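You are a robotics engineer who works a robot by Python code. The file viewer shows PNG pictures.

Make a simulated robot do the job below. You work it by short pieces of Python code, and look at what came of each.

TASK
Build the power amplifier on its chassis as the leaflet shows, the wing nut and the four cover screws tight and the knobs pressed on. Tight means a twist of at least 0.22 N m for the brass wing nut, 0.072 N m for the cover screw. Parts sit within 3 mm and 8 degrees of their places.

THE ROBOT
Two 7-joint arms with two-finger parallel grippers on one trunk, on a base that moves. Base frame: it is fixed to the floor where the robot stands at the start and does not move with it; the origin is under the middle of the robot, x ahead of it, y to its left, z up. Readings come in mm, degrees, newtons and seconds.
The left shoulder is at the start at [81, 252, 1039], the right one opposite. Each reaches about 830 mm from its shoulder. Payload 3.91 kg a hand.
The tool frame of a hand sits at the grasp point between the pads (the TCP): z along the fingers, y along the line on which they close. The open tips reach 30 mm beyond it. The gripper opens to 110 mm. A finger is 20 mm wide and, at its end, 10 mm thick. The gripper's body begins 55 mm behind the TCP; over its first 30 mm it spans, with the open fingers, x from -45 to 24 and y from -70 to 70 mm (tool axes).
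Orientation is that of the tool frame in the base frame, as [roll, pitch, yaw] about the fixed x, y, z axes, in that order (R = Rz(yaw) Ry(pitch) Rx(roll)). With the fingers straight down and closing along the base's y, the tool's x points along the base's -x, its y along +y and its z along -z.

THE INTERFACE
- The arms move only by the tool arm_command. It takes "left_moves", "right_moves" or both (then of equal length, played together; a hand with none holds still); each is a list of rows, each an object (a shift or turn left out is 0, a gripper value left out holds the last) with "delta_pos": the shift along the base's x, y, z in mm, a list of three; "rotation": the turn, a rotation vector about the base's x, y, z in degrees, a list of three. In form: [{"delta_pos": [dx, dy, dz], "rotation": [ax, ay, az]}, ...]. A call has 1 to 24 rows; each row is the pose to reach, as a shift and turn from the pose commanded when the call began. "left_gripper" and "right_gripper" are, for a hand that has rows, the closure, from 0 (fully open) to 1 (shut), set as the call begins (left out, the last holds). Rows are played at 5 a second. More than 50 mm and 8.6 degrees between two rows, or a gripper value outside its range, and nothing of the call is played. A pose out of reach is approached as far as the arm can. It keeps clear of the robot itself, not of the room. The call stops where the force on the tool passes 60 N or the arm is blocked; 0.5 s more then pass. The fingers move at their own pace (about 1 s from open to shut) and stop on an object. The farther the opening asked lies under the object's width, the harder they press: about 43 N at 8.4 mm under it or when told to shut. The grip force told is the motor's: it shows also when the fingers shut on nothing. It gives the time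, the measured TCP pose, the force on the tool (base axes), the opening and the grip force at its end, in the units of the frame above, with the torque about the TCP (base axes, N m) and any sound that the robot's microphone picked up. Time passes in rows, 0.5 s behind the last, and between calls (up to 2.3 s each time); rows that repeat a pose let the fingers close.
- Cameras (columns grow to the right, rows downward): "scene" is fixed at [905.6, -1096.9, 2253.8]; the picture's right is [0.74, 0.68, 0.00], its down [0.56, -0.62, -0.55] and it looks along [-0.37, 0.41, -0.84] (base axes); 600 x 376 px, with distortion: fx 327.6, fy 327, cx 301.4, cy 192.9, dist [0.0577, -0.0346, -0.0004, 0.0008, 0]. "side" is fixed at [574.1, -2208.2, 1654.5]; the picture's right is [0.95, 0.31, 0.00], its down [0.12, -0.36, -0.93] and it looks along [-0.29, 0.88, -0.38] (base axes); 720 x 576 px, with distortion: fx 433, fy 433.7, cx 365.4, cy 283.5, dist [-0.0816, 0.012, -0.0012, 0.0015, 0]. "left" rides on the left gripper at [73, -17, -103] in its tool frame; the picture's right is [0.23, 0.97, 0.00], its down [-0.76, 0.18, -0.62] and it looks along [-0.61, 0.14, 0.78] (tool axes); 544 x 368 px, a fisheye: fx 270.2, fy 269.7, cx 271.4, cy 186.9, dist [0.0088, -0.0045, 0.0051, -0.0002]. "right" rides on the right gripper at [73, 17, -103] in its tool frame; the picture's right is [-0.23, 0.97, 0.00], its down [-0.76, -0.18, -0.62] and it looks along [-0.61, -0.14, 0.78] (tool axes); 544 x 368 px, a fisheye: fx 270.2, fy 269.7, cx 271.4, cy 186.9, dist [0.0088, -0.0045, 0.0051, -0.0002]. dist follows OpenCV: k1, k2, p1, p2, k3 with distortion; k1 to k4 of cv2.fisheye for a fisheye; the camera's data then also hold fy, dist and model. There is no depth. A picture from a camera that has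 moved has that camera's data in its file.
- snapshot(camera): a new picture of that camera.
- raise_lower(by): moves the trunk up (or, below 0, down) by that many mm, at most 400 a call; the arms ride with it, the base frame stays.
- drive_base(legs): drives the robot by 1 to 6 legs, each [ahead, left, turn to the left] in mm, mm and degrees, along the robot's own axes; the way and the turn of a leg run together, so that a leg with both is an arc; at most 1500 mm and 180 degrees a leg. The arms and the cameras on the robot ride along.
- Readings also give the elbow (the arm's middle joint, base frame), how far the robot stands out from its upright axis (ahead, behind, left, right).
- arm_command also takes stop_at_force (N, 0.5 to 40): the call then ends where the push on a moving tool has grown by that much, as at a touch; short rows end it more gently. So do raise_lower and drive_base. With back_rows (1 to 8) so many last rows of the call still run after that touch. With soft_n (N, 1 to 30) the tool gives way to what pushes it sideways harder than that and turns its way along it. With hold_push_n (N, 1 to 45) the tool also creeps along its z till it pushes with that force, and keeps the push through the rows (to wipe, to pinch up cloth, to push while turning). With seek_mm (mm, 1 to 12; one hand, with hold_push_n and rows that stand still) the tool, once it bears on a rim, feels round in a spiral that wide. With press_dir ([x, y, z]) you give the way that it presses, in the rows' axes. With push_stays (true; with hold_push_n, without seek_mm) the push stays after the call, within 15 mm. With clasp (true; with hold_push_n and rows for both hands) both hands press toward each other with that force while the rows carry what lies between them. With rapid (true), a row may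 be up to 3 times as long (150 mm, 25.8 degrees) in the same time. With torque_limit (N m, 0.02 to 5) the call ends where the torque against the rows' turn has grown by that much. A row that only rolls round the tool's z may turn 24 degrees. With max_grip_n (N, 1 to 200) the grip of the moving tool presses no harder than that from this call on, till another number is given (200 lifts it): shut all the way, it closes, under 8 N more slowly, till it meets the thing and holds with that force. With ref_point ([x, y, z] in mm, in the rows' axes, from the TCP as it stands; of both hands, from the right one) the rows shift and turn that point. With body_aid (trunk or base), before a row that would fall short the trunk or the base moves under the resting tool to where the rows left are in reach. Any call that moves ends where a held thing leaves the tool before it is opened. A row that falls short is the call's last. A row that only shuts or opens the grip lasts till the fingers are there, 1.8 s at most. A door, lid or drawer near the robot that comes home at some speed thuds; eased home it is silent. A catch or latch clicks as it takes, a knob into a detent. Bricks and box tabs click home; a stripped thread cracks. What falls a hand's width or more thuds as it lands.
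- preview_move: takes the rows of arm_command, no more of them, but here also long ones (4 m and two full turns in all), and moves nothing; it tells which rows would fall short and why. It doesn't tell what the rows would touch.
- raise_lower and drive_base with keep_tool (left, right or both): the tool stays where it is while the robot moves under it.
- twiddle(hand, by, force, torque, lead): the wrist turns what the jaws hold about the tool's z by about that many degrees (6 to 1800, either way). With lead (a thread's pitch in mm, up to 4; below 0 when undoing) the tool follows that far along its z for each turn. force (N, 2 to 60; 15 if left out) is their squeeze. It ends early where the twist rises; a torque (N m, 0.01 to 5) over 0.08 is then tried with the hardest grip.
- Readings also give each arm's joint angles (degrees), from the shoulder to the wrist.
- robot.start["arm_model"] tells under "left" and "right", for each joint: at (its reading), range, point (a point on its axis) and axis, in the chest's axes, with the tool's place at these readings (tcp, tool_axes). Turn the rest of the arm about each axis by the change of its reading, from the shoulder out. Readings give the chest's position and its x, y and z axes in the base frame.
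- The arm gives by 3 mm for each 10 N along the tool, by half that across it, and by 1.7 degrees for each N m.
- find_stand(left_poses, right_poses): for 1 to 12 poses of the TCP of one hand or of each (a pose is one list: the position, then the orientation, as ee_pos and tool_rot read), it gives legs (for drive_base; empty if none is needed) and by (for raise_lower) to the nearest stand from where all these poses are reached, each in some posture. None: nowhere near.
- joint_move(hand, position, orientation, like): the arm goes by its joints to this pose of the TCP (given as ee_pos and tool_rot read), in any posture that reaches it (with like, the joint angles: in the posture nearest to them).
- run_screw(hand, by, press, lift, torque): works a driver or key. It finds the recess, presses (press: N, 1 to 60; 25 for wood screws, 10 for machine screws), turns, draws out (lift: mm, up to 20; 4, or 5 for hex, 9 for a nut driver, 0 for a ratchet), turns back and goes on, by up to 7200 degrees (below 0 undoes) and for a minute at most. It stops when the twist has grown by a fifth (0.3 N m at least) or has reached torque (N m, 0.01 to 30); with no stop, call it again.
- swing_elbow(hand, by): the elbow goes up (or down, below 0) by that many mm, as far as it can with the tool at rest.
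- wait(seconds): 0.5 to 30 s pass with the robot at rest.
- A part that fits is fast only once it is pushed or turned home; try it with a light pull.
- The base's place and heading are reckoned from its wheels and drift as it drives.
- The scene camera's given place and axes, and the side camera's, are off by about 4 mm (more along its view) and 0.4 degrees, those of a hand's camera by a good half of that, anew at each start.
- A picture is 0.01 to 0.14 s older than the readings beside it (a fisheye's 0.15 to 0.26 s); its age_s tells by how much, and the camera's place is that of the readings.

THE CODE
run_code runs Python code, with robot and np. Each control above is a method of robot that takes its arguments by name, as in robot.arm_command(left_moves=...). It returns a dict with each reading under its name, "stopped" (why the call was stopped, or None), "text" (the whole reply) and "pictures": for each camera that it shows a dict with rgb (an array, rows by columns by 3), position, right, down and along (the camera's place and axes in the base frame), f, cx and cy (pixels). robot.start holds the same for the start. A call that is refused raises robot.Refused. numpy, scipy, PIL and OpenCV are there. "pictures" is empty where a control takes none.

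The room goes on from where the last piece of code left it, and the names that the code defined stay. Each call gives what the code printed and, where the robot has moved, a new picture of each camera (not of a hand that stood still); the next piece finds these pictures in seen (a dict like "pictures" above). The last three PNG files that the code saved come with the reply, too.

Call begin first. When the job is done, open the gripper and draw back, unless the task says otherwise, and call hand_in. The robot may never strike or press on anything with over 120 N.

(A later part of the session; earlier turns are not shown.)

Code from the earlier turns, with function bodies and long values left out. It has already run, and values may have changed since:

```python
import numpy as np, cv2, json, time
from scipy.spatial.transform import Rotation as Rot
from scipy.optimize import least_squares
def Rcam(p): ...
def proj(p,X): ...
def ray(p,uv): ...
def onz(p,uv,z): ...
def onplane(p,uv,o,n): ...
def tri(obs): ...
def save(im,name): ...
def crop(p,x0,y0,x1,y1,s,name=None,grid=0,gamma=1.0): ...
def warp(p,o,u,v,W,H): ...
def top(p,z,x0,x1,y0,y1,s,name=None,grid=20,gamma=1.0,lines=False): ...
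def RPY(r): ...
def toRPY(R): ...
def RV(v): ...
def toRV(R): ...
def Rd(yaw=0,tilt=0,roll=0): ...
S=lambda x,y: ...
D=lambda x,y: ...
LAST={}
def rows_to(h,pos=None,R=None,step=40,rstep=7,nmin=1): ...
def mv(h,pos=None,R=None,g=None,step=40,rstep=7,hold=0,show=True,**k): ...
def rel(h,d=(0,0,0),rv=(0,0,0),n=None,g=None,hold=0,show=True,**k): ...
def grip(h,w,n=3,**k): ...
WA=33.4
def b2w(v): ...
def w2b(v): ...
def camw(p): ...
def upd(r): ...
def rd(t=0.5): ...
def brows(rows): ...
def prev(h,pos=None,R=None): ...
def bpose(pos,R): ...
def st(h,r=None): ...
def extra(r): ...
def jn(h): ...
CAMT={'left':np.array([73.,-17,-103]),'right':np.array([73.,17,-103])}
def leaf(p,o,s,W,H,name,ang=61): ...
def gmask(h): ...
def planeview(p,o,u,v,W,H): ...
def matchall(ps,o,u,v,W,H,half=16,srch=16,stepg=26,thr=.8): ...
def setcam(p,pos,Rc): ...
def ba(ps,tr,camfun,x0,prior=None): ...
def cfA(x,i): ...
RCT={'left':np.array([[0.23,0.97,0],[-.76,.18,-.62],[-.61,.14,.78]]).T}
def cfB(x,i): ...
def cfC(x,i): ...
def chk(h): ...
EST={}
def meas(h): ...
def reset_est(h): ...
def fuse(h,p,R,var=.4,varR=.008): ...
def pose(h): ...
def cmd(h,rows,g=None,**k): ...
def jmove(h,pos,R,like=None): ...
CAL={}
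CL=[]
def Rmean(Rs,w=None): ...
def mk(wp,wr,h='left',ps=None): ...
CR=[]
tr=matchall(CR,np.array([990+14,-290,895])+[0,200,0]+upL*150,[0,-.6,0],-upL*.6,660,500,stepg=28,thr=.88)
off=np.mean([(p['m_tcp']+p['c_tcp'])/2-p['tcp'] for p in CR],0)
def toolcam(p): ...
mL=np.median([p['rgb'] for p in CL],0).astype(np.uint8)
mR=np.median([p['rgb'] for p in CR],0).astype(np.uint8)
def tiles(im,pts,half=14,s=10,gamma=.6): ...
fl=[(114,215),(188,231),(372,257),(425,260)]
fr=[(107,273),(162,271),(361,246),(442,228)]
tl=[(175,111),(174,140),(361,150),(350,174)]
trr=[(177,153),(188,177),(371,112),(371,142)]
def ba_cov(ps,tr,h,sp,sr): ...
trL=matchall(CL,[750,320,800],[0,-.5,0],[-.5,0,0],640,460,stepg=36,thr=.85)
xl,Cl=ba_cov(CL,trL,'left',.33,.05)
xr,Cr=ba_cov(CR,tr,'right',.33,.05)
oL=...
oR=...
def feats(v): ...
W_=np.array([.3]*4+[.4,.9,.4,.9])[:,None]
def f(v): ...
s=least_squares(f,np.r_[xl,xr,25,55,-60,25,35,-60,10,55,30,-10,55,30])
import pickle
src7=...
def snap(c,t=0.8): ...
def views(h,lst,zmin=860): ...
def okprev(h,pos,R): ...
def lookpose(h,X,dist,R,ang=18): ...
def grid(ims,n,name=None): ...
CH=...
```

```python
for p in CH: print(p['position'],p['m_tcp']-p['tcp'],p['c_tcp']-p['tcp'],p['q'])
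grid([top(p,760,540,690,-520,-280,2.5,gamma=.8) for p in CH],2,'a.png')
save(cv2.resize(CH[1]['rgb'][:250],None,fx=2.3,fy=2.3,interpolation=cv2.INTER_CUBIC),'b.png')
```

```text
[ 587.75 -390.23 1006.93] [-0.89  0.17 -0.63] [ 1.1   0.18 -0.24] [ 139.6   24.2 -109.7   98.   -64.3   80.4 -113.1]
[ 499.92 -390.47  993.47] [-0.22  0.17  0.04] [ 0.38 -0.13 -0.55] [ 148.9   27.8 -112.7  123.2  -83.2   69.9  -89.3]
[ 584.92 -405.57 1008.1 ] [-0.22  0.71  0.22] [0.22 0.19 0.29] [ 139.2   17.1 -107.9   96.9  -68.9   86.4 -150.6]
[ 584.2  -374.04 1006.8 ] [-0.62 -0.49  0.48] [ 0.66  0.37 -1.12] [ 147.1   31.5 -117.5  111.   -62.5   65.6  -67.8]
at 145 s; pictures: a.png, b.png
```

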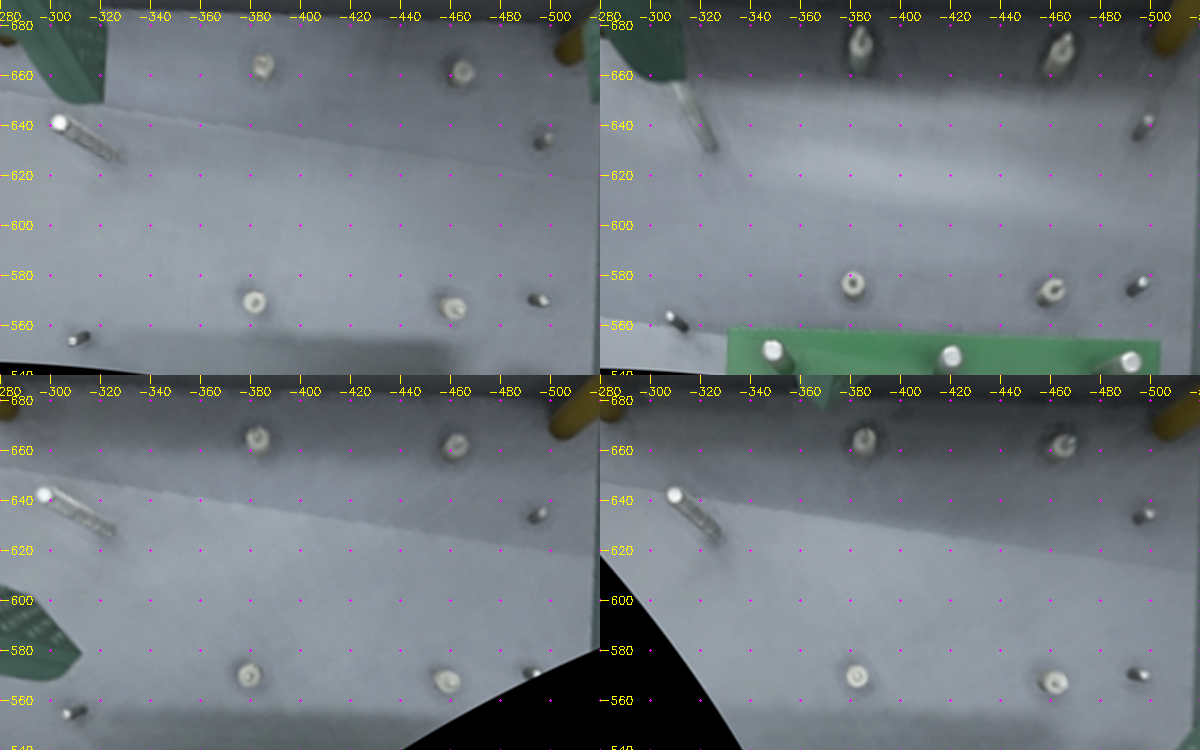

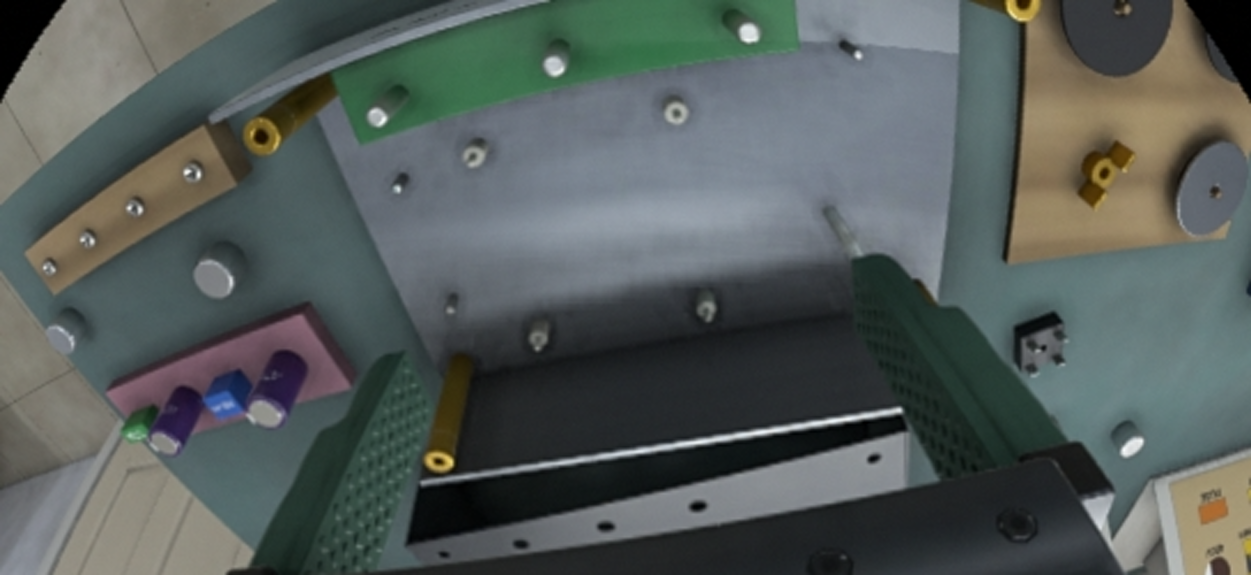

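```python
CH+=views('right',[((570,-390,780),290,0,-15,0),((620,-390,780),300,0,-5,20),((620,-390,780),300,0,-5,-20)])
RA=views('right',[((590,-650,770),220,0,-15,0),((600,-650,770),220,0,15,0),((600,-650,770),220,0,0,-25)])
RB=views('right',[((900,-680,770),260,0,10,0),((1060,-590,760),300,0,35,0),((900,-680,770),260,0,25,-15)],zmin=850)
print(len(CH),len(RA),len(RB))
top(RA[0],770,500,700,-770,-540,5,'a.png',gamma=.8)
top(RB[0],760,740,1150,-780,-480,2.8,'b.png',gamma=.8,grid=50)
top(RB[1],760,900,1200,-780,-450,3.4,'c.png',gamma=.8,grid=50)
```

```text
skip (590, -650, 770) 0 -15 [ 626.18 -667.    871.48] 842.504056755271 every row is in reach
skip (600, -650, 770) 0 15 [ 580.59 -667.    875.97] 846.9962365504517 every row is in reach
skip (600, -650, 770) 0 0 [ 608.68 -620.02  874.51] 819.8508061246581 every row is in reach
7 0 3
Traceback (most recent call last):
  File "code26", line 6, in <module>
    top(RA[0],770,500,700,-770,-540,5,'a.png',gamma=.8)
        ~~^^^
IndexError: list index out of range
at 160 s; pictures: scene, right, side
```

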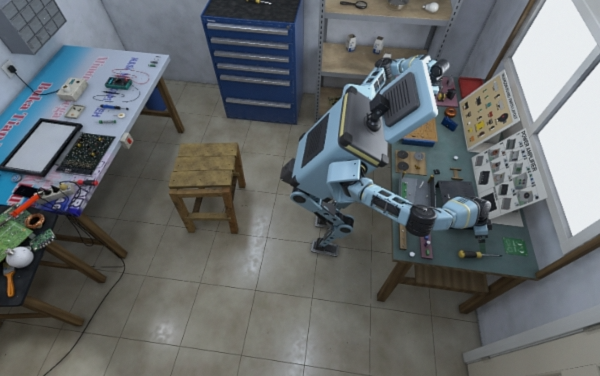

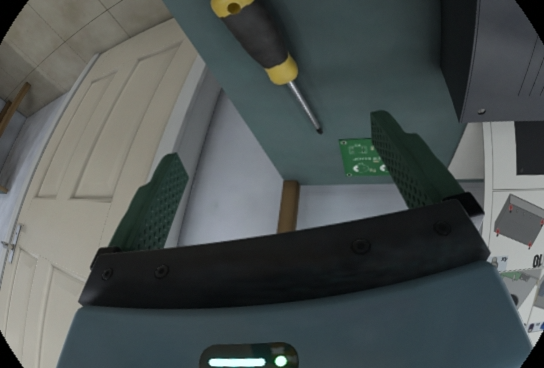

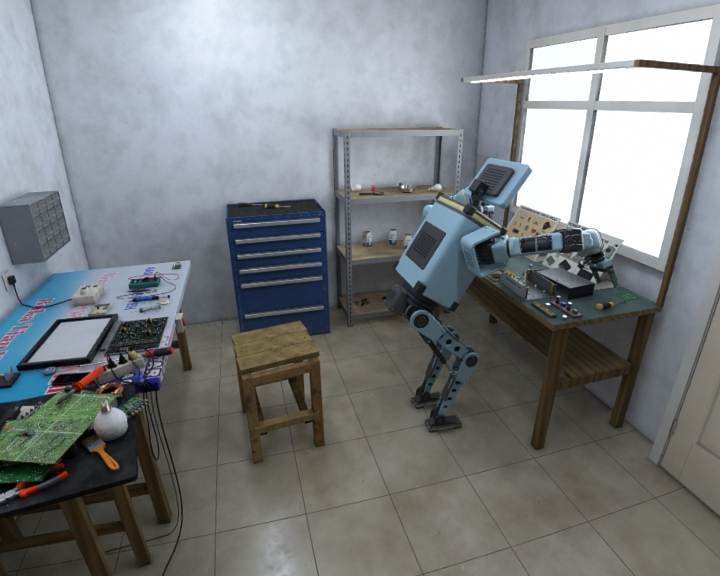

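```python
mv('right',[700,-660,920],Rd(0,0),show=False)
RA=views('right',[((590,-650,770),220,0,-15,0),((600,-650,770),220,0,15,0),((600,-670,770),235,0,0,20)],zmin=835)
print(len(CH),len(RA),len(RB))
top(RA[1],770,500,700,-770,-540,5,'a.png',gamma=.8)
top(RB[0],760,740,1150,-780,-480,2.4,'b.png',gamma=.8,grid=50)
top(RB[1],760,900,1200,-780,-450,3.,'c.png',gamma=.8,grid=50)
```

```text
skip (600, -670, 770) 0 0 [ 604.29 -727.61  878.58] 828.1538724469888 every row is in reach
7 2 3
at 166 s; pictures: scene, right, side, a.png, b.png, c.png
```

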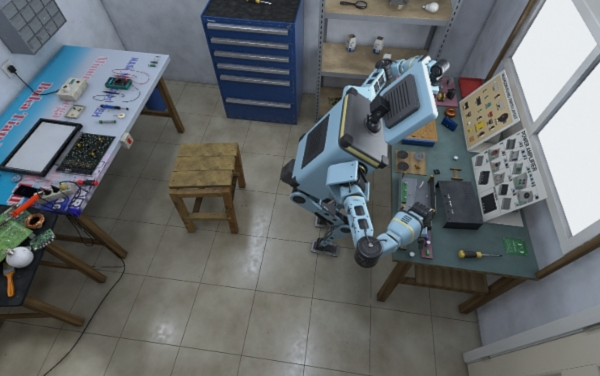

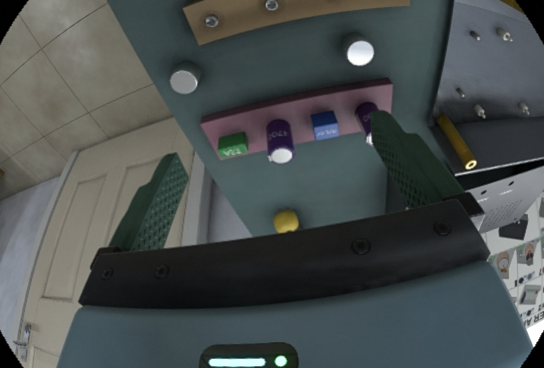

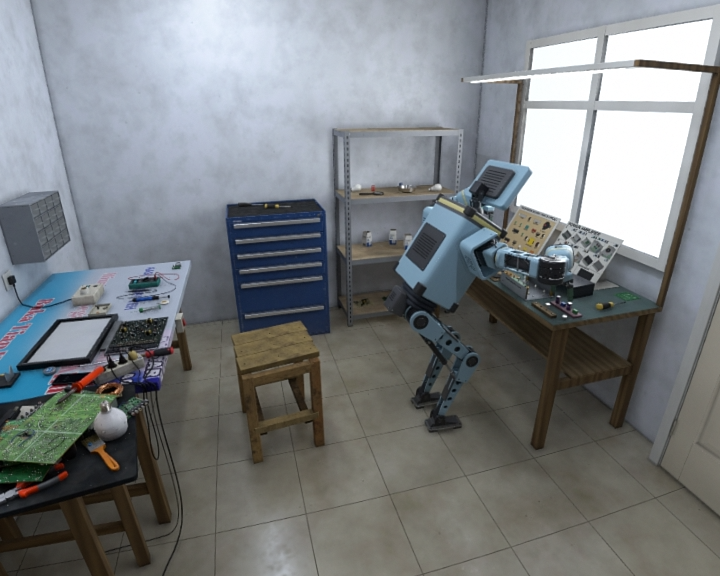

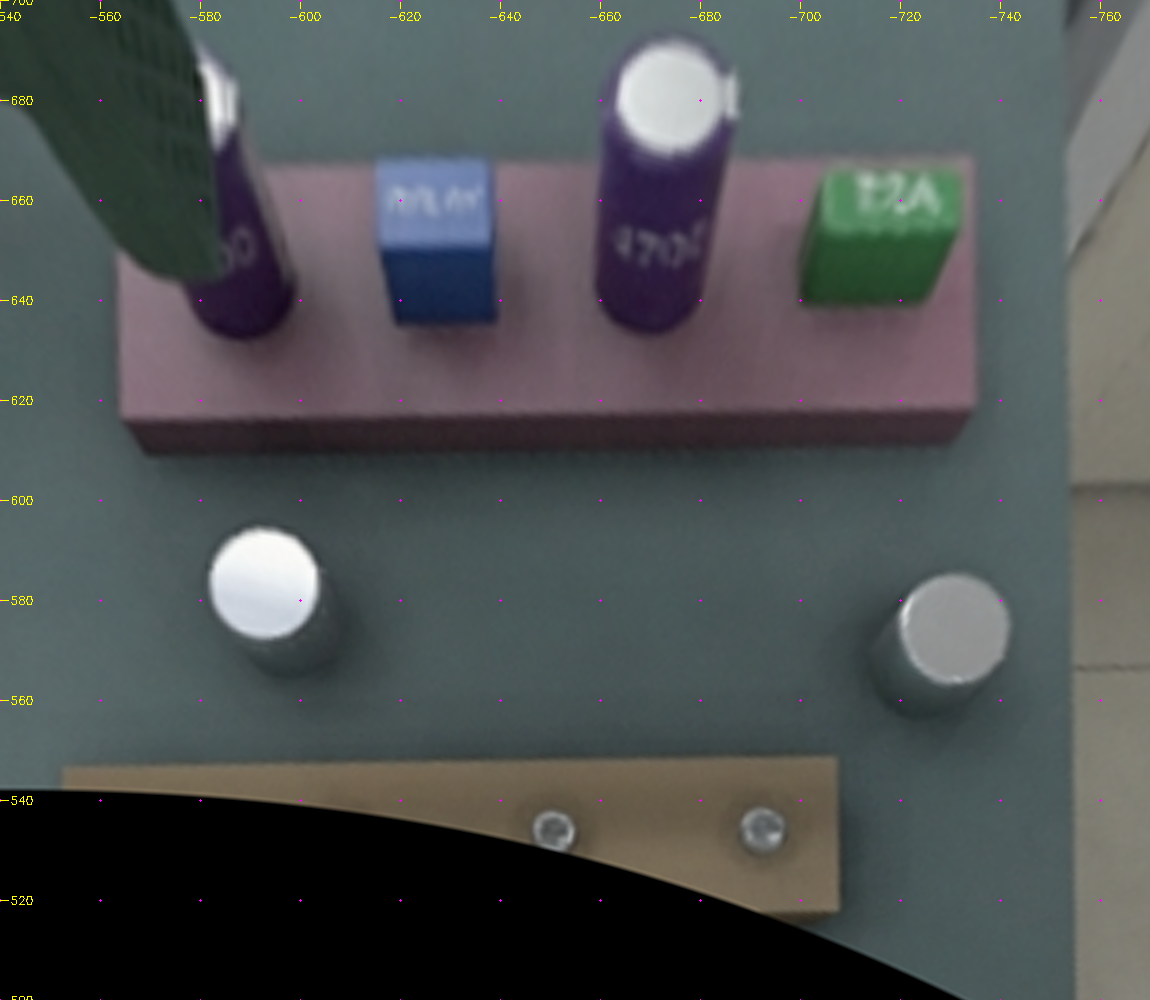

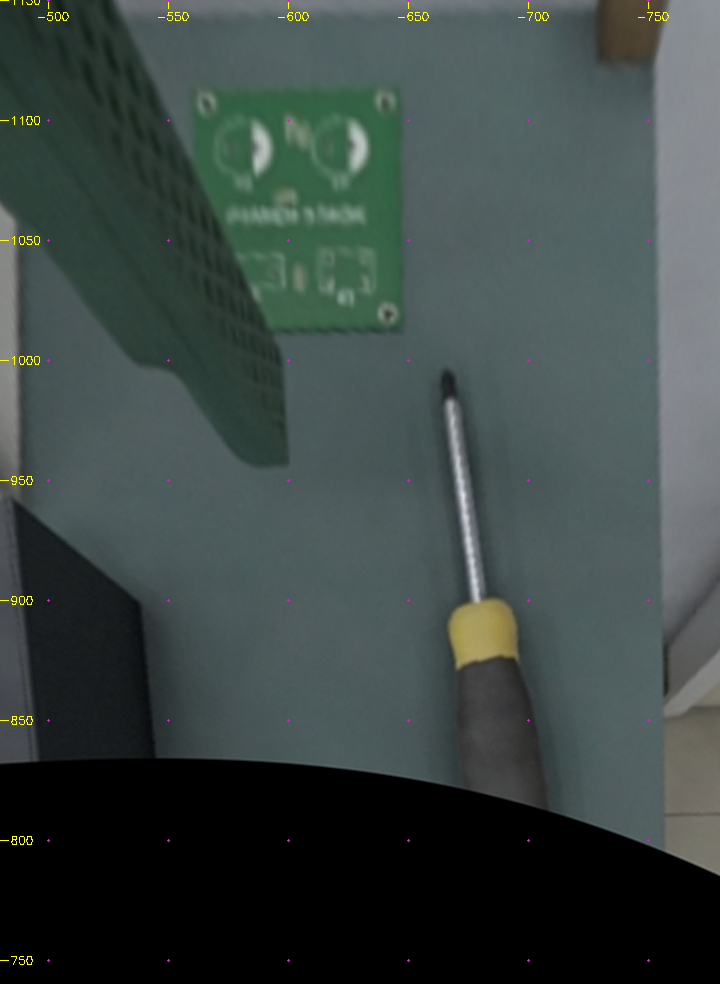

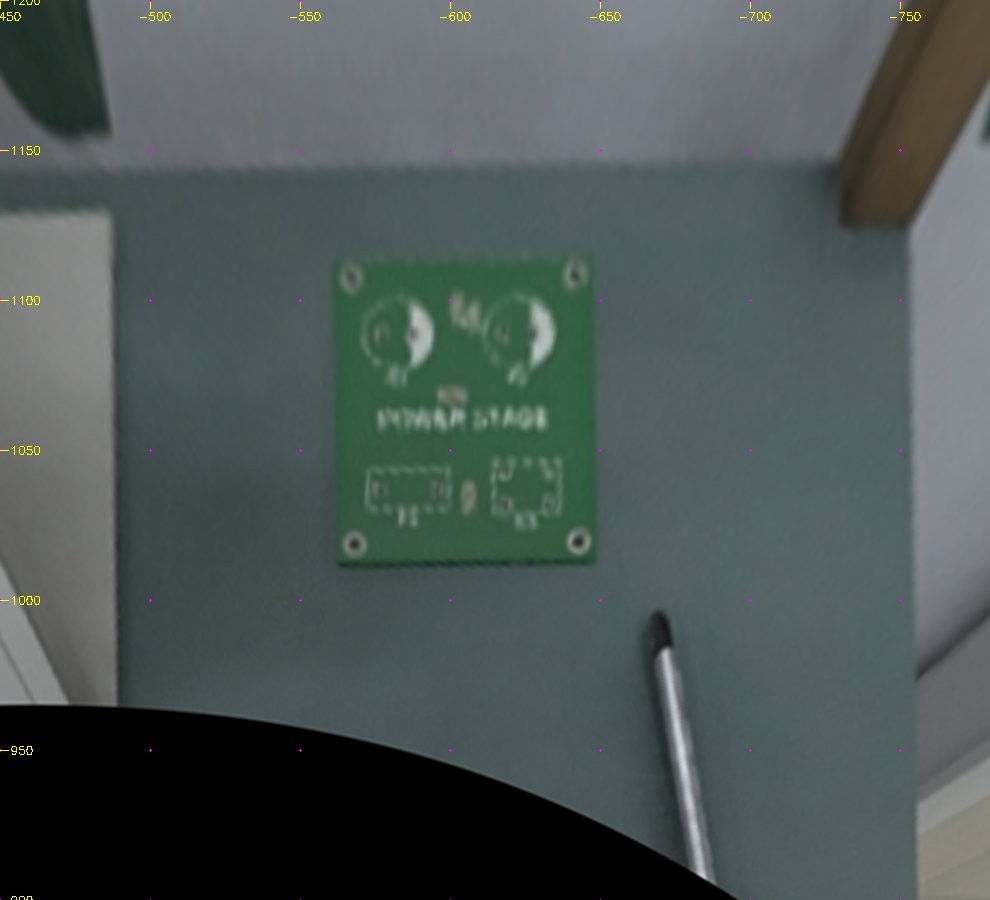

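```python
mv('right',[580,-660,930],Rd(0,0),show=False)
mv('left',[620,-100,950],Rd(0,0),show=False)
LA=views('left',[((600,-150,775),230,0,-15,0),((600,-150,775),230,0,12,0),((740,-190,765),230,0,-8,0),((740,-190,765),230,0,20,0),((610,-330,770),260,0,-10,0),((610,-330,770),260,0,5,15)],zmin=845)
mv('left',[700,100,950],Rd(0,0),show=False)
LB=views('left',[((850,210,780),260,0,10,0),((850,210,780),260,30,28,0),((850,210,780),260,-20,20,0)],zmin=850)
print(len(LA),len(LB))
top(LA[0],770,500,700,-260,-50,5,'a.png',gamma=.8)
top(LA[2],765,670,900,-320,-60,4,'b.png',gamma=.8)
top(LB[0],790,740,950,90,340,4,'c.png',gamma=.7)
```

```text
6 3
at 192 s; pictures: scene, right, left, side, a.png, b.png, c.png
```

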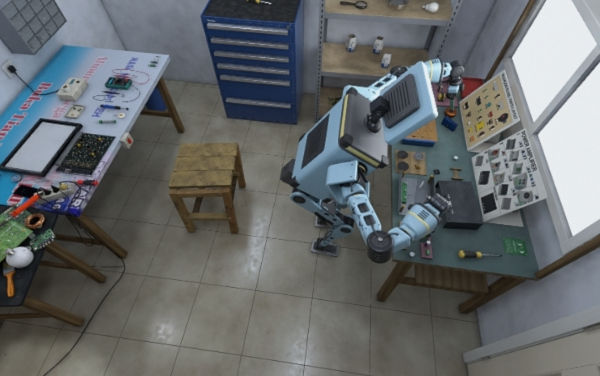

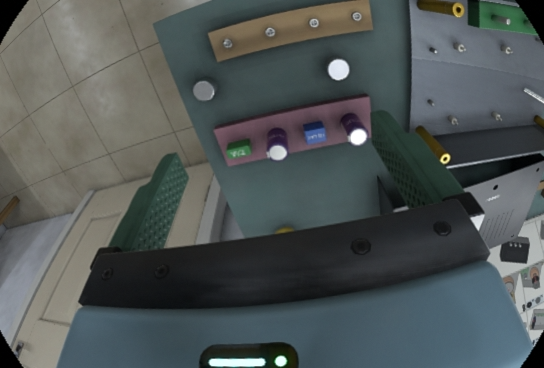

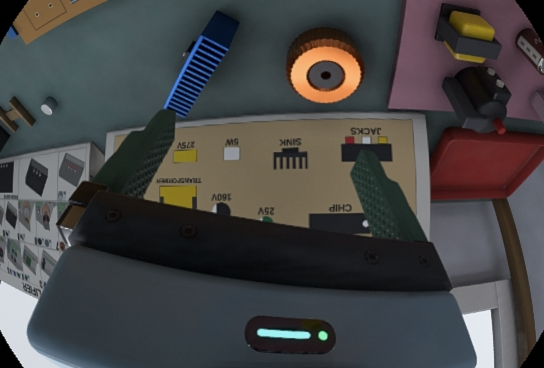

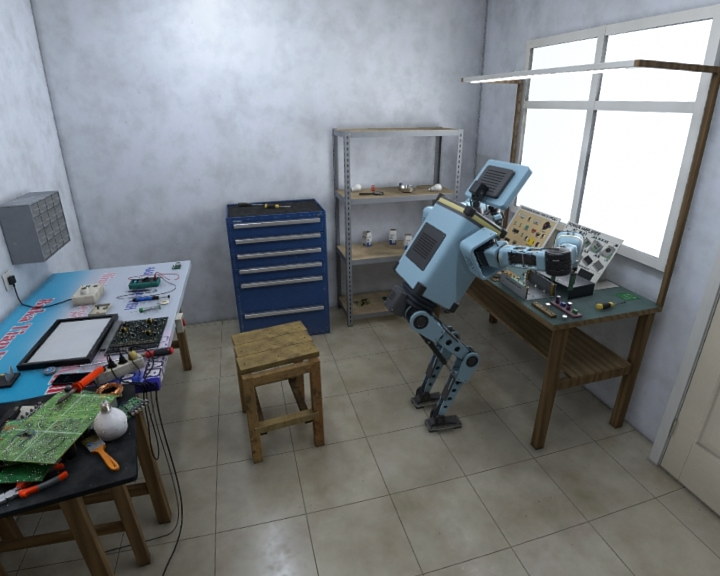

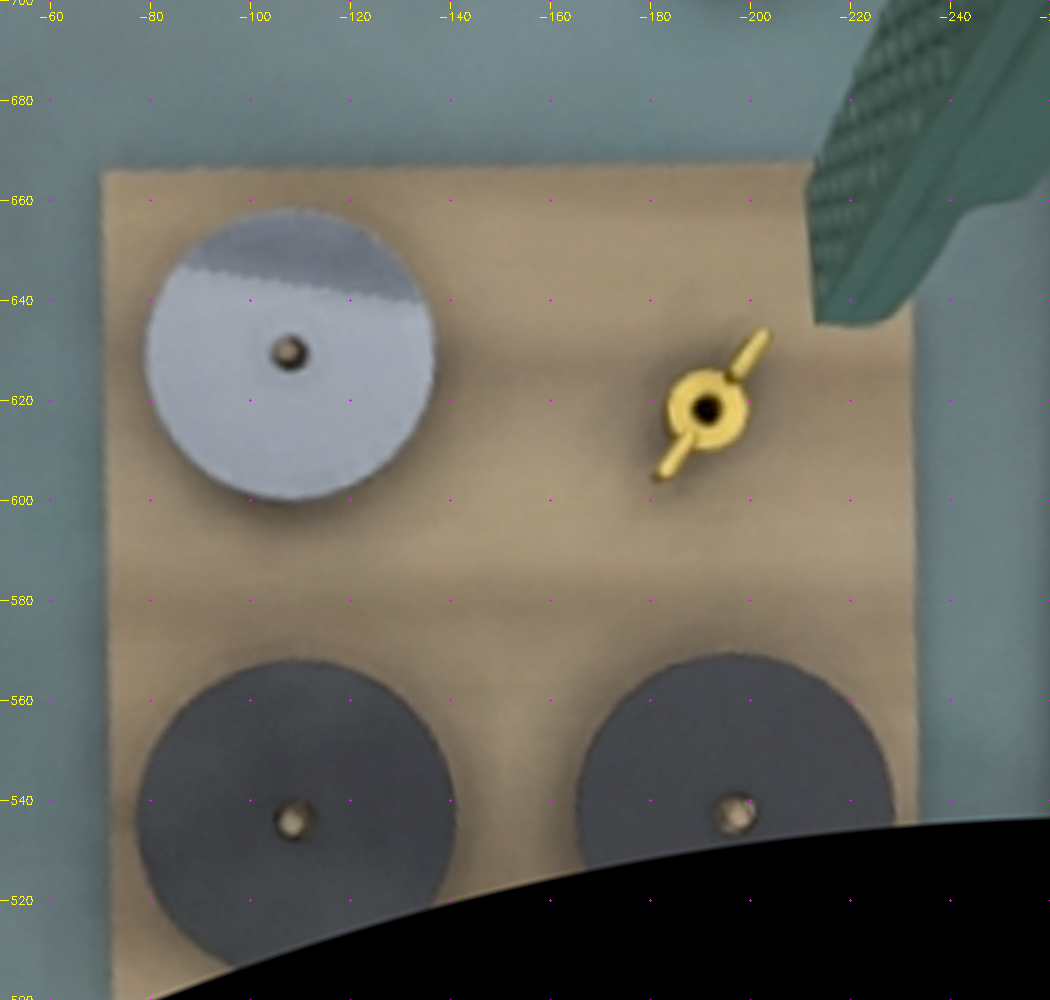

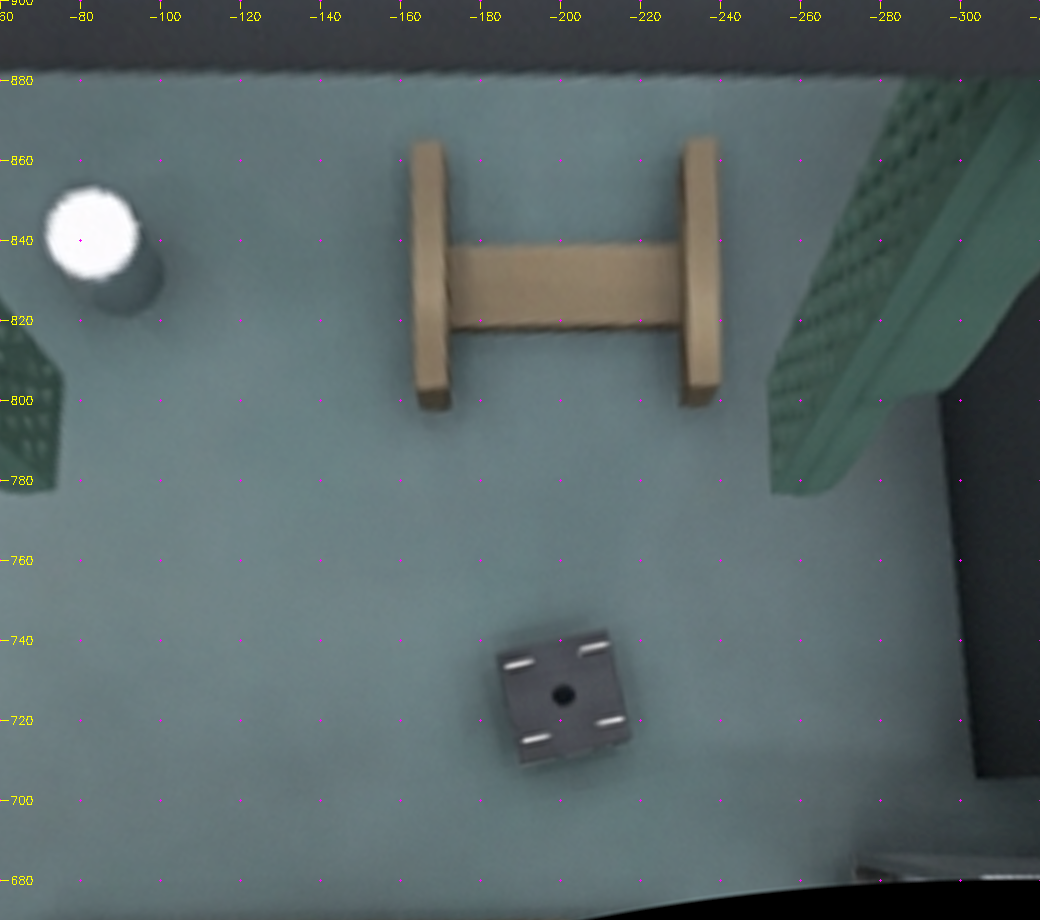

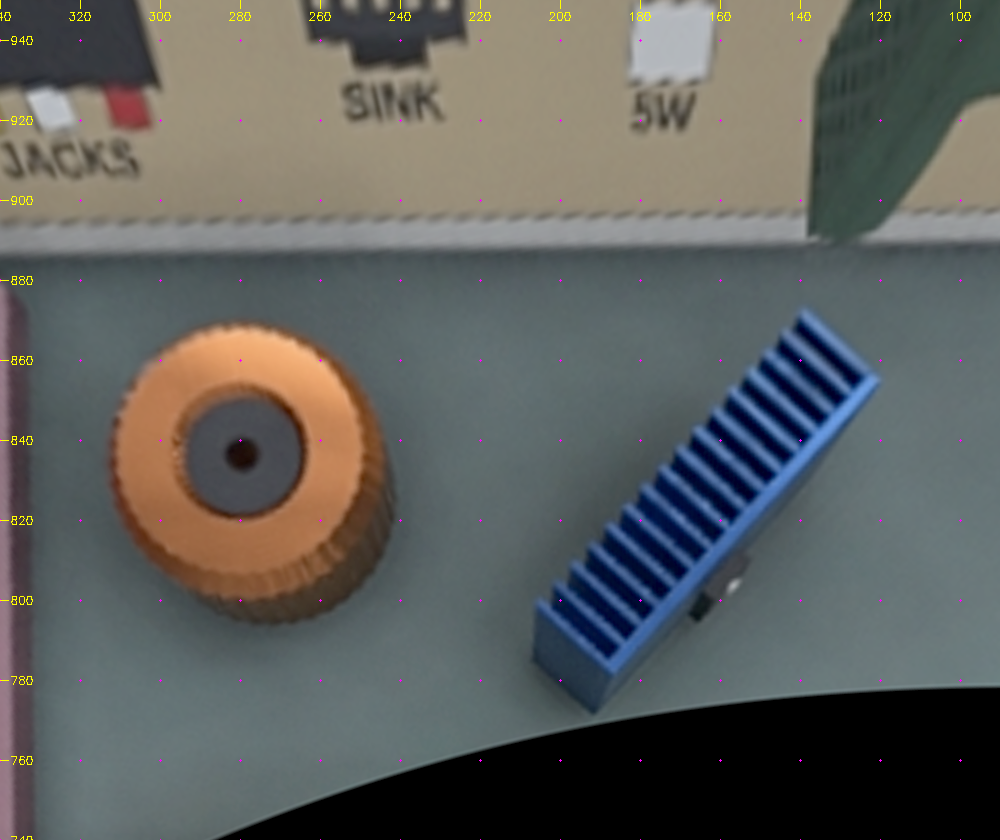

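```python
CH2=CH+LA[4:6]
print([p['position'].round(0) for p in CH2])
crop(CH[4],120,0,440,215,3.6,'a.png',grid=20,gamma=.8)
crop(LA[5],60,0,380,215,3.6,'b.png',grid=20,gamma=.8)
```

```text
[array([ 588., -390., 1007.]), array([ 500., -390.,  993.]), array([ 585., -406., 1008.]), array([ 584., -374., 1007.]), array([ 559., -391., 1068.]), array([ 555., -488., 1055.]), array([ 556., -293., 1055.]), array([ 577., -330., 1033.]), array([ 510., -395., 1006.])]
at 192 s; pictures: a.png, b.png
```

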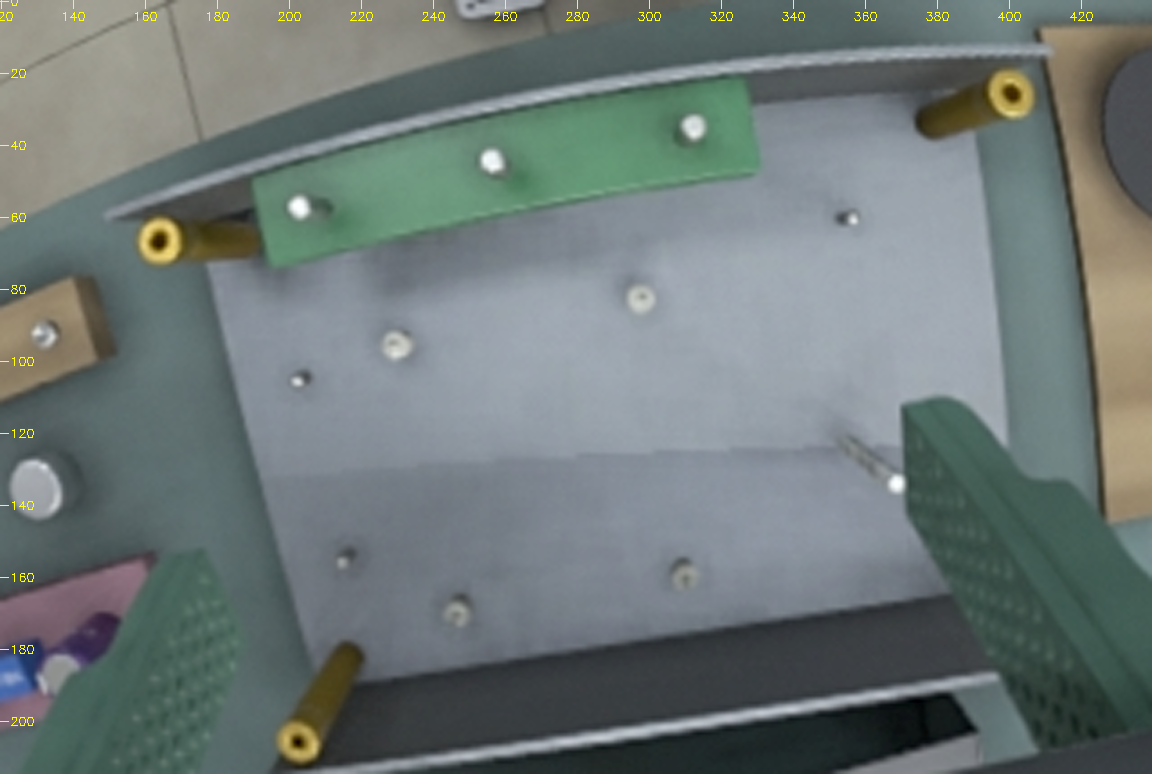

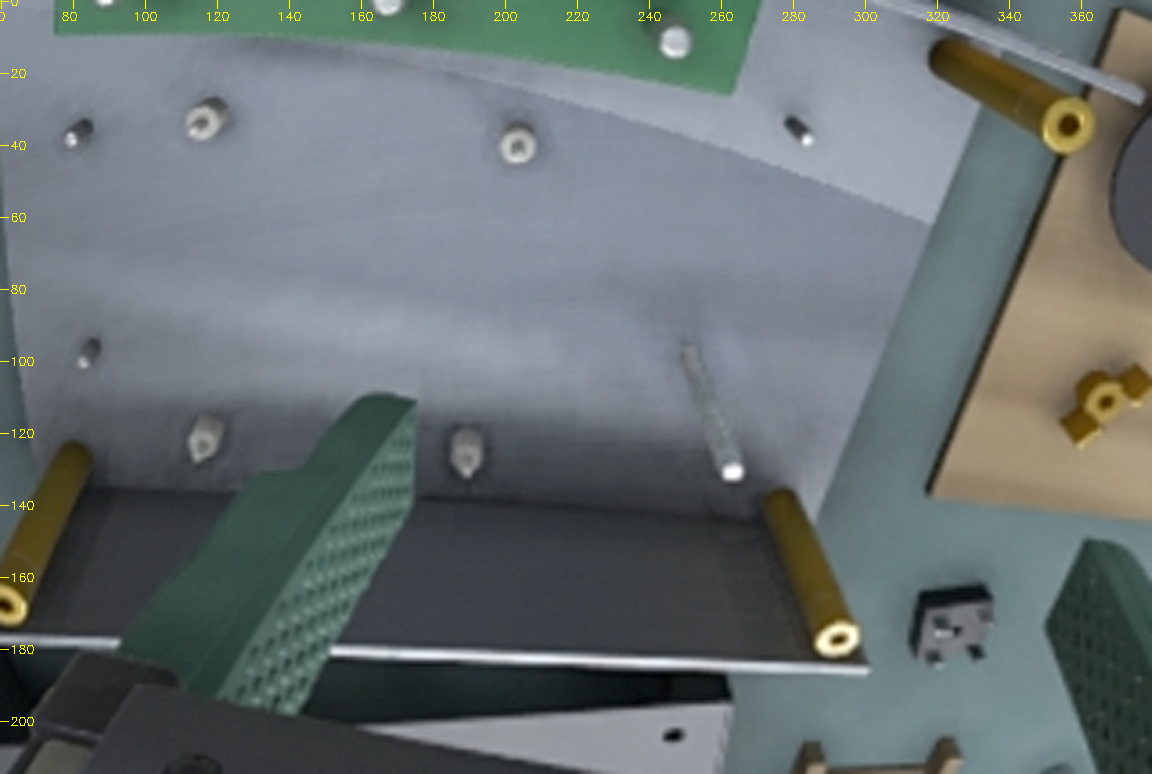

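```python
src8=r'''
def vis(p,X,marg=5):
    u=proj(p,X); m=gmask(p['hand']); x,y=int(round(u[0])),int(round(u[1]))
    return marg<=x<544-marg and marg<=y<368-marg and m[y-marg:y+marg+1,x-marg:x+marg+1].min()>0
def patch(p,X,r,s=8):
    n=int(2*r*s)+1; return warp(p,np.asarray(X,float)+[r,r,0],[0,-1/s,0],[-1/s,0,0],n,n)
def ringfit(p,X,rads,srch=3,s=6,ch='gray'):
    """find the centre of a round feature: rads=[(radius,sign)], sign +1 = brighter inside"""
    r=max(a for a,b in rads)+srch+2; im=patch(p,X,r,s).astype(np.float32)
    g=im.mean(2) if ch=='gray' else im@np.asarray(ch,np.float32)
    n=int((max(a for a,b in rads)+2)*s); yy,xx=np.mgrid[-n:n+1,-n:n+1]/s; rr=np.hypot(xx,yy); K=np.zeros_like(rr)
    for a,b in rads:
        k=-(rr-a)*np.exp(-(rr-a)**2/(2*.55**2))/np.maximum(rr,.5); K+=b*(k-k.mean())*a
    c=cv2.matchTemplate(g,K.astype(np.float32),cv2.TM_CCORR); iy,ix=np.unravel_index(c.argmax(),c.shape)
    if min(ix,iy)<1 or ix>c.shape[1]-2 or iy>c.shape[0]-2: return None
    f=lambda a,b,c_:.5*(a-c_)/(a-2*b+c_)
    dx=ix+f(*c[iy,ix-1:ix+2])+n; dy=iy+f(*c[iy-1:iy+2,ix])+n
    return np.asarray(X,float)+[r-dy/s,r-dx/s,0]
def refine(ps,X,rads,srch=3,it=3,ch='gray',fixz=False,chk=True):
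    X=np.asarray(X,float)
    for _ in range(it):
        obs=[]
        for i,p in enumerate(ps):
            if chk and not vis(p,X): continue
            Y=ringfit(p,X,rads,srch,ch=ch)
            if Y is not None: obs.append((i,proj(p,Y),Y))
        if len(obs)<2 or fixz:
            if obs: X=np.median([o[2] for o in obs],0)
            continue
        X=least_squares(lambda X:np.concatenate([proj(ps[i],X)-u for i,u,_ in obs]),X,loss='soft_l1',f_scale=.5).x
    return X,obs
def showf(ps,Xs,r=9,s=6,rad=None,name='a.png',gamma=.8):
    rows=[]
    for X in Xs:
        row=[]
        for p in ps:
            im=patch(p,X,r,s); im=(255*(im/255.)**gamma).astype(np.uint8); c=im.shape[0]//2
            cv2.drawMarker(im,(c,c),(255,0,0),cv2.MARKER_CROSS,7,1)
            if rad: cv2.circle(im,(c,c),int(round(rad*s)),(255,0,0),1)
            im[0]=0; im[:,0]=0; row.append(im)
        rows.append(np.hstack(row))
    save(np.vstack(rows),name)
'''
open('/workdir/h8.py','w').write(src8); exec(src8)
A=lambda x,y:(CH[4],np.array((120+x/3.6-.5,y/3.6-.5))); B=lambda x,y:(LA[5],np.array((60+x/3.6-.5,y/3.6-.5)))
F0=dict(pFL=[A(1011,93),B(1069,125)],pBR=[A(298,742),B(4,604)],bolt=[A(897,484),B(733,471)],stud=[A(852,218),B(808,139)],hs1=[A(298,380),B(71,138)],hs2=[A(344,561),B(85,361)],
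 sFL=[A(641,299),B(518,146)],sFR=[A(396,345),B(203,123)],sBL=[A(685,574),B(467,457)],sBR=[A(457,613),B(204,444)],sh1=[A(693,127),B(675,42)],wallBL=[A(997,678),B(868,669)],wallFL=[A(1051,51),B(1144,96)])
F={}
for k,o in F0.items(): F[k],res=tri(o); print(k,F[k],res)
F['pFR']=onz(*A(160,241),F['pFL'][2]); F['pBL']=onz(*B(837,639),F['pFL'][2]); F['sh2']=onz(*A(492,161),F['sh1'][2]); F['sh3']=onz(*A(299,207),F['sh1'][2])
RAD={'p':[(2,-1),(5,1)],'bolt':[(2.7,1)],'stud':[(1.5,1)],'hs':[(1.4,1)],'sh':[(3,1)],'s':[(4.2,1)]}
def radof(k): return RAD[k] if k in RAD else RAD[k[:2]] if k[:2] in RAD else RAD[k[0]]
OB={}
for k in F:
    if k.startswith('wall'): continue
    F[k],OB[k]=refine(CH2,F[k],radof(k)); print(k,F[k],len(OB[k]),np.std([o[2] for o in OB[k]],0))
showf(CH2,[F[k] for k in ('pFL','pFR','pBL','pBR','bolt','stud','hs1','hs2','sFL','sBR','sh2')],r=8,s=6)
```

```text
pFL [ 529.93 -282.24  832.67] [ 0.42 -0.41 -0.44  0.11]
pBR [ 667.01 -502.89  830.16] [-0.23  0.01  0.2   0.01]
bolt [ 626.83 -326.63  825.7 ] [ 0.08 -0.04 -0.08  0.01]
stud [ 556.91 -316.59  783.9 ] [ 0.59 -0.37 -0.54  0.07]
hs1 [ 570.8  -489.09  776.86] [-0.23 -0.01  0.18  0.05]
hs2 [ 631.35 -491.32  775.42] [-0.03  0.    0.03  0.  ]
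sFL [ 570.86 -381.81  776.34] [ 0.18 -0.06 -0.15 -0.01]
sFR [ 568.27 -456.    776.79] [ 0.08 -0.   -0.06 -0.01]
sBL [ 655.91 -385.19  781.67] [-0.04  0.01  0.04 -0.  ]
sBR [ 655.38 -458.57  778.72] [ 0.09 -0.01 -0.08 -0.01]
sh1 [ 531.36 -364.39  845.84] [ 0.43 -0.23 -0.34  0.02]
wallBL [ 677.26 -293.31  841.18] [ 12.72  -5.16 -12.92   1.06]
wallFL [ 518.74 -267.37  831.4 ] [ 0.88 -0.97 -0.97  0.3 ]
pFL [ 530.84 -281.99  831.67] 4 [0.92 0.36 0.  ]
pBR [ 667.41 -501.96  830.66] 6 [0.4  0.55 0.  ]
bolt [ 626.63 -326.95  826.82] 6 [0.35 0.26 0.  ]
stud [ 557.16 -316.66  784.4 ] 8 [0.4  0.41 0.  ]
hs1 [ 571.2  -488.87  777.78] 8 [0.37 0.3  0.  ]
hs2 [ 631.09 -490.95  777.86] 9 [0.48 0.4  0.  ]
sFL [ 570.63 -381.97  779.02] 9 [0.26 0.28 0.  ]
sFR [ 568.26 -455.71  778.75] 9 [0.37 0.42 0.  ]
sBL [ 658.06 -385.06  779.54] 9 [0.34 0.26 0.  ]
sBR [ 655.75 -458.83  779.06] 9 [0.25 0.38 0.  ]
sh1 [ 531.39 -363.97  846.29] 4 [0.12 0.29 0.  ]
pFR [ 522.87 -497.21  830.97] 6 [0.37 0.53 0.  ]
pBL [ 674.72 -286.98  831.07] 3 [0.16 0.51 0.  ]
sh2 [ 530.05 -409.49  846.61] 4 [0.28 0.53 0.  ]
sh3 [ 528.62 -454.63  846.69] 4 [0.15 0.37 0.  ]
at 192 s; pictures: a.png
```

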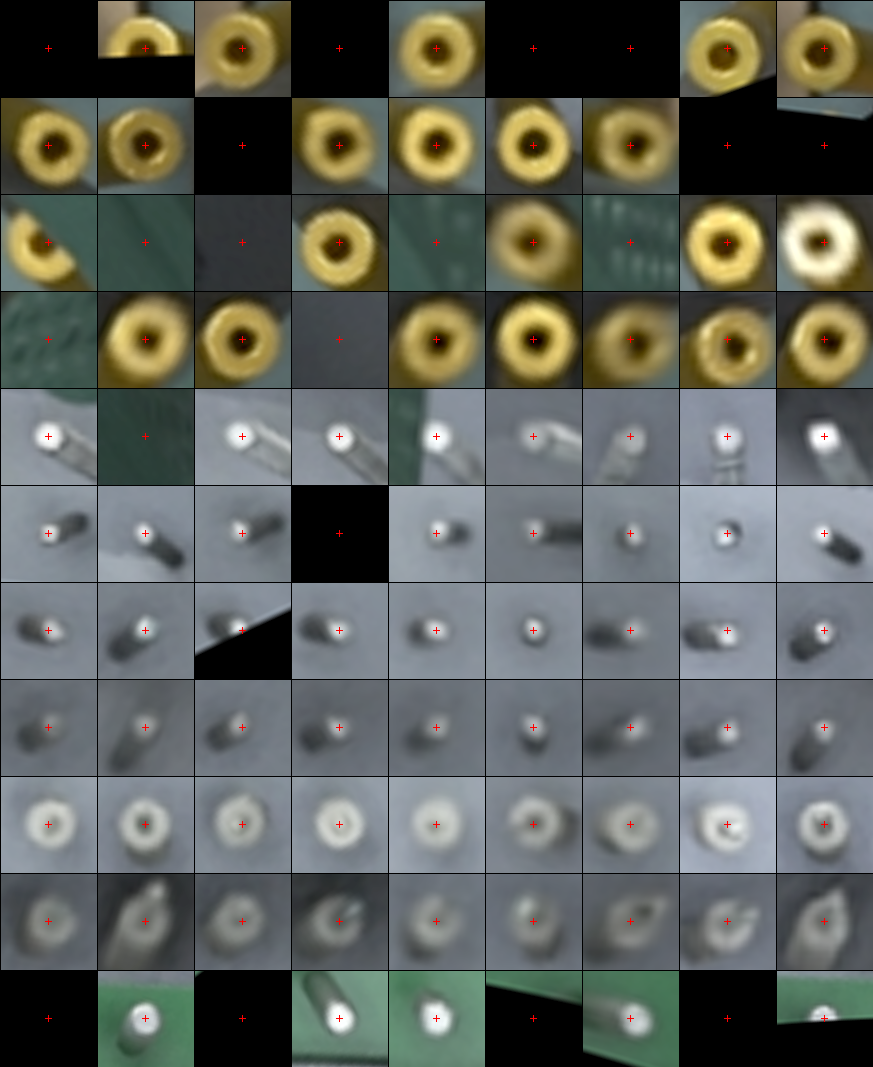

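```python
def stand(lp=None,rp=None):
    k={}
    if lp: k['left_poses']=[bpose(*a) for a in lp]
    if rp: k['right_poses']=[bpose(*a) for a in rp]
    r=robot.find_stand(**k); print(r['text']); return r
jn('left'); print(LAST['chest position'],LAST['trunk travel left (down, up)'])
r=prev('left',[820,160,820],Rd(136))
r=prev('left',[832,275,810],Rd(0))
r=stand([([820,160,820],Rd(136)),([820,160,900],Rd(136)),([832,275,810],Rd(0)),([832,275,900],Rd(0)),([601,-490,820],Rd(-2)),([626,-327,810],Rd(0))])
r=stand(None,[([1060,-605,796],Rd(0)),([1060,-605,850],Rd(0))])
r=stand(None,[([1055,-605,796],Rd(0,15)),([1055,-605,850],Rd(0,15))])
```

```text
left joints [119.9, 58.0, -76.5, 52.9, 90.7, -79.8, -25.8] elbow [ 442.89  205.54 1054.3 ]
[ 224.77 -312.55 1067.8 ] [-322.0, 193.0]
every row is in reach
left hand would fall short: row 2, 3 (row 2: the arm is stretched; short by 10.0 mm and 2.0 degrees; no clear posture reaches the last pose from here; it does with the base 100.0 mm ahead and 0.0 to the left; it does with the tool turned by [29.0, -6.0, 0.0] degrees about the base axes; with body_aid the robot looks for a place from which the rows are in reach)
legs: [[150.0, 75.0, 0.0], [0.0, 0.0, -15.0]]
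by: 0.0
legs: [[225.0, -75.0, 0.0], [0.0, 0.0, 30.0]]
by: 100.0
legs: [[225.0, 0.0, 0.0], [0.0, 0.0, 15.0]]
by: 0.0
at 192 s; pictures: scene, side
```

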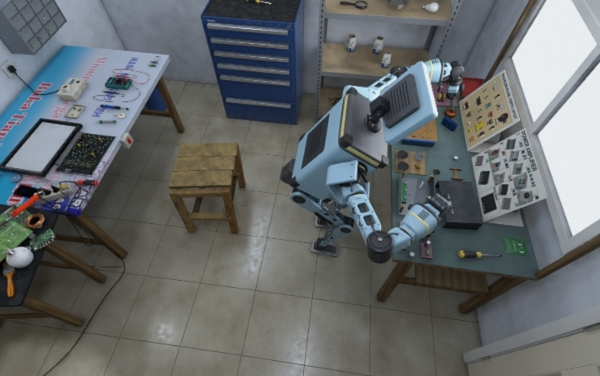

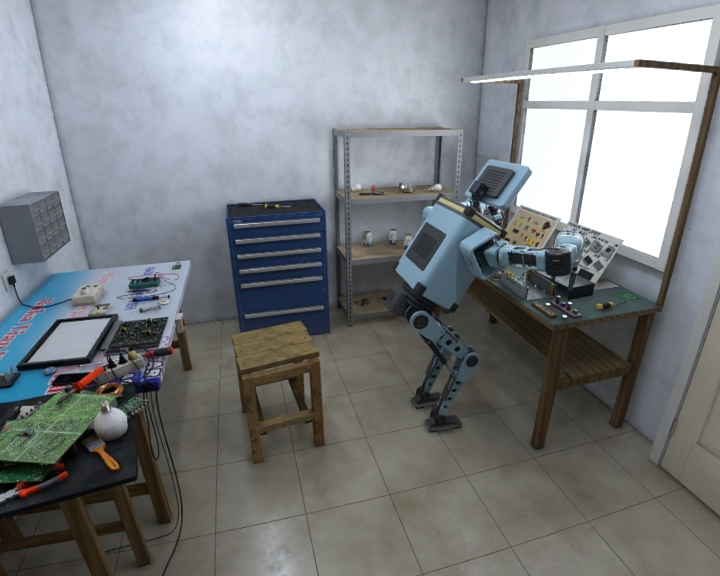

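```python
src9=r'''
def drive(legs,**k):
    r=upd(robot.drive_base(legs=legs,**k)); rd(1.0); reset_est('left'); reset_est('right')
    b=LAST['robot x, y, heading']; print('base',b2w([b[0],b[1],0])[:2],b[2]-WA,'stop',r['stopped']); extra(r); return r
def lift(by,**k):
    r=upd(robot.raise_lower(by=by,**k)); rd(1.0); reset_est('left'); reset_est('right'); print('chest',LAST['chest position'],r['stopped']); extra(r); return r
RAD={'p':[(2.3,-1),(6,1)],'bolt':[(2.5,1)],'stud':[(1.5,1)],'hs':[(1.4,1)],'sh':[(2.9,1)],'s':[(4.0,1)]}
def radof(k): return RAD[k] if k in RAD else RAD[k[:2]] if k[:2] in RAD else RAD[k[0]]
def fit2d(A,B,w=None):
    A=np.asarray(A)[:,:2];B=np.asarray(B)[:,:2]; w=np.ones(len(A))
    for it in range(5):
        a=np.average(A,0,w); b=np.average(B,0,w); P=A-a; Q=B-b
        th=np.arctan2((w*(P[:,0]*Q[:,1]-P[:,1]*Q[:,0])).sum(),(w*(P*Q).sum(1)).sum()); R=np.array([[np.cos(th),-np.sin(th)],[np.sin(th),np.cos(th)]])
        res=Q-P@R.T; w=1/(1+(np.linalg.norm(res,axis=1)/.6)**2)
    return R,b-R@a,np.degrees(th),res
def locate(ps,keys,srch=4,apply=True):
    """re-register the chassis model F in the given views"""
    G={k:v.copy() for k,v in F.items()}
    for it in range(2):
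        A=[];B=[];N=[]
        for i,p in enumerate(ps):
            for k in keys:
                if not vis(p,G[k]): continue
                Y=ringfit(p,G[k],radof(k),srch if it==0 else 2)
                if Y is not None: A.append(F[k]);B.append(Y);N.append((i,k))
        R,t,th,res=fit2d(A,B)
        G={k:np.r_[R@v[:2]+t,v[2]] for k,v in F.items()}
    c=np.mean([F[k] for k in('pFL','pFR','pBL','pBR')],0)
    print('n',len(A),'shift',R@c[:2]+t-c[:2],'rot',round(th,2),'res med',np.median(np.linalg.norm(res,axis=1)).round(2),'per view',[np.median([r for r,n in zip(res,N) if n[0]==i],0).round(1) for i in range(len(ps)) if any(n[0]==i for n in N)])
    if apply: F.update(G)
    return G
def cyaw():
    a=F['pBL']-F['pFL']+F['pBR']-F['pFR']; b=F['pFL']-F['pFR']+F['pBL']-F['pBR']
    return .3*np.degrees(np.arctan2(a[1],a[0]))+.7*(np.degrees(np.arctan2(b[1],b[0]))-90)
'''
open('/workdir/h9.py','w').write(src9); exec(src9)
del F['wallBL'],F['wallFL']
F_ORIG={k:v.copy() for k,v in F.items()}; pickle.dump(F_ORIG,open('/workdir/F0.pk','wb'))
mv('left',[600,20,950],Rd(0,0),show=False)
drive([[90,0,0]])
V=views('left',[((600,-360,780),280,0,-10,0),((620,-360,780),260,0,5,0)])
ALLK=list(F); G=locate(V,ALLK,5); print(cyaw())
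# leaflet plane from the calibration points
XR=np.array([tri([(setcam(CR[o[0]],*(lambda b:(b[0]+b[1]@CAL['right'][0],b[1]@CAL['right'][1]))((CR[o[0]]['tcp'],CR[o[0]]['c_Rt']))),o[1]) for o in t])[0] for t in tr[::3]])
LO=np.median(XR,0); U,S_,Vt=np.linalg.svd(XR-XR.mean(0)); LN=Vt[2]*-np.sign(Vt[2][0]); LO=XR.mean(0); print(LO,LN*100,np.std((XR-LO)@LN))
```

```text
base [ 254.53 -313.01] 0.0 stop None
n 21 shift [0.39 0.19] rot 0.01 res med 0.25 per view [array([-0. ,  0.1]), array([ 0., -0.])]
-1.9974902173514022
[1017.9  -289.29  920.08] [-86.64  -0.71  49.93] 0.5916510077323517
at 202 s; pictures: scene, right, left, side
```

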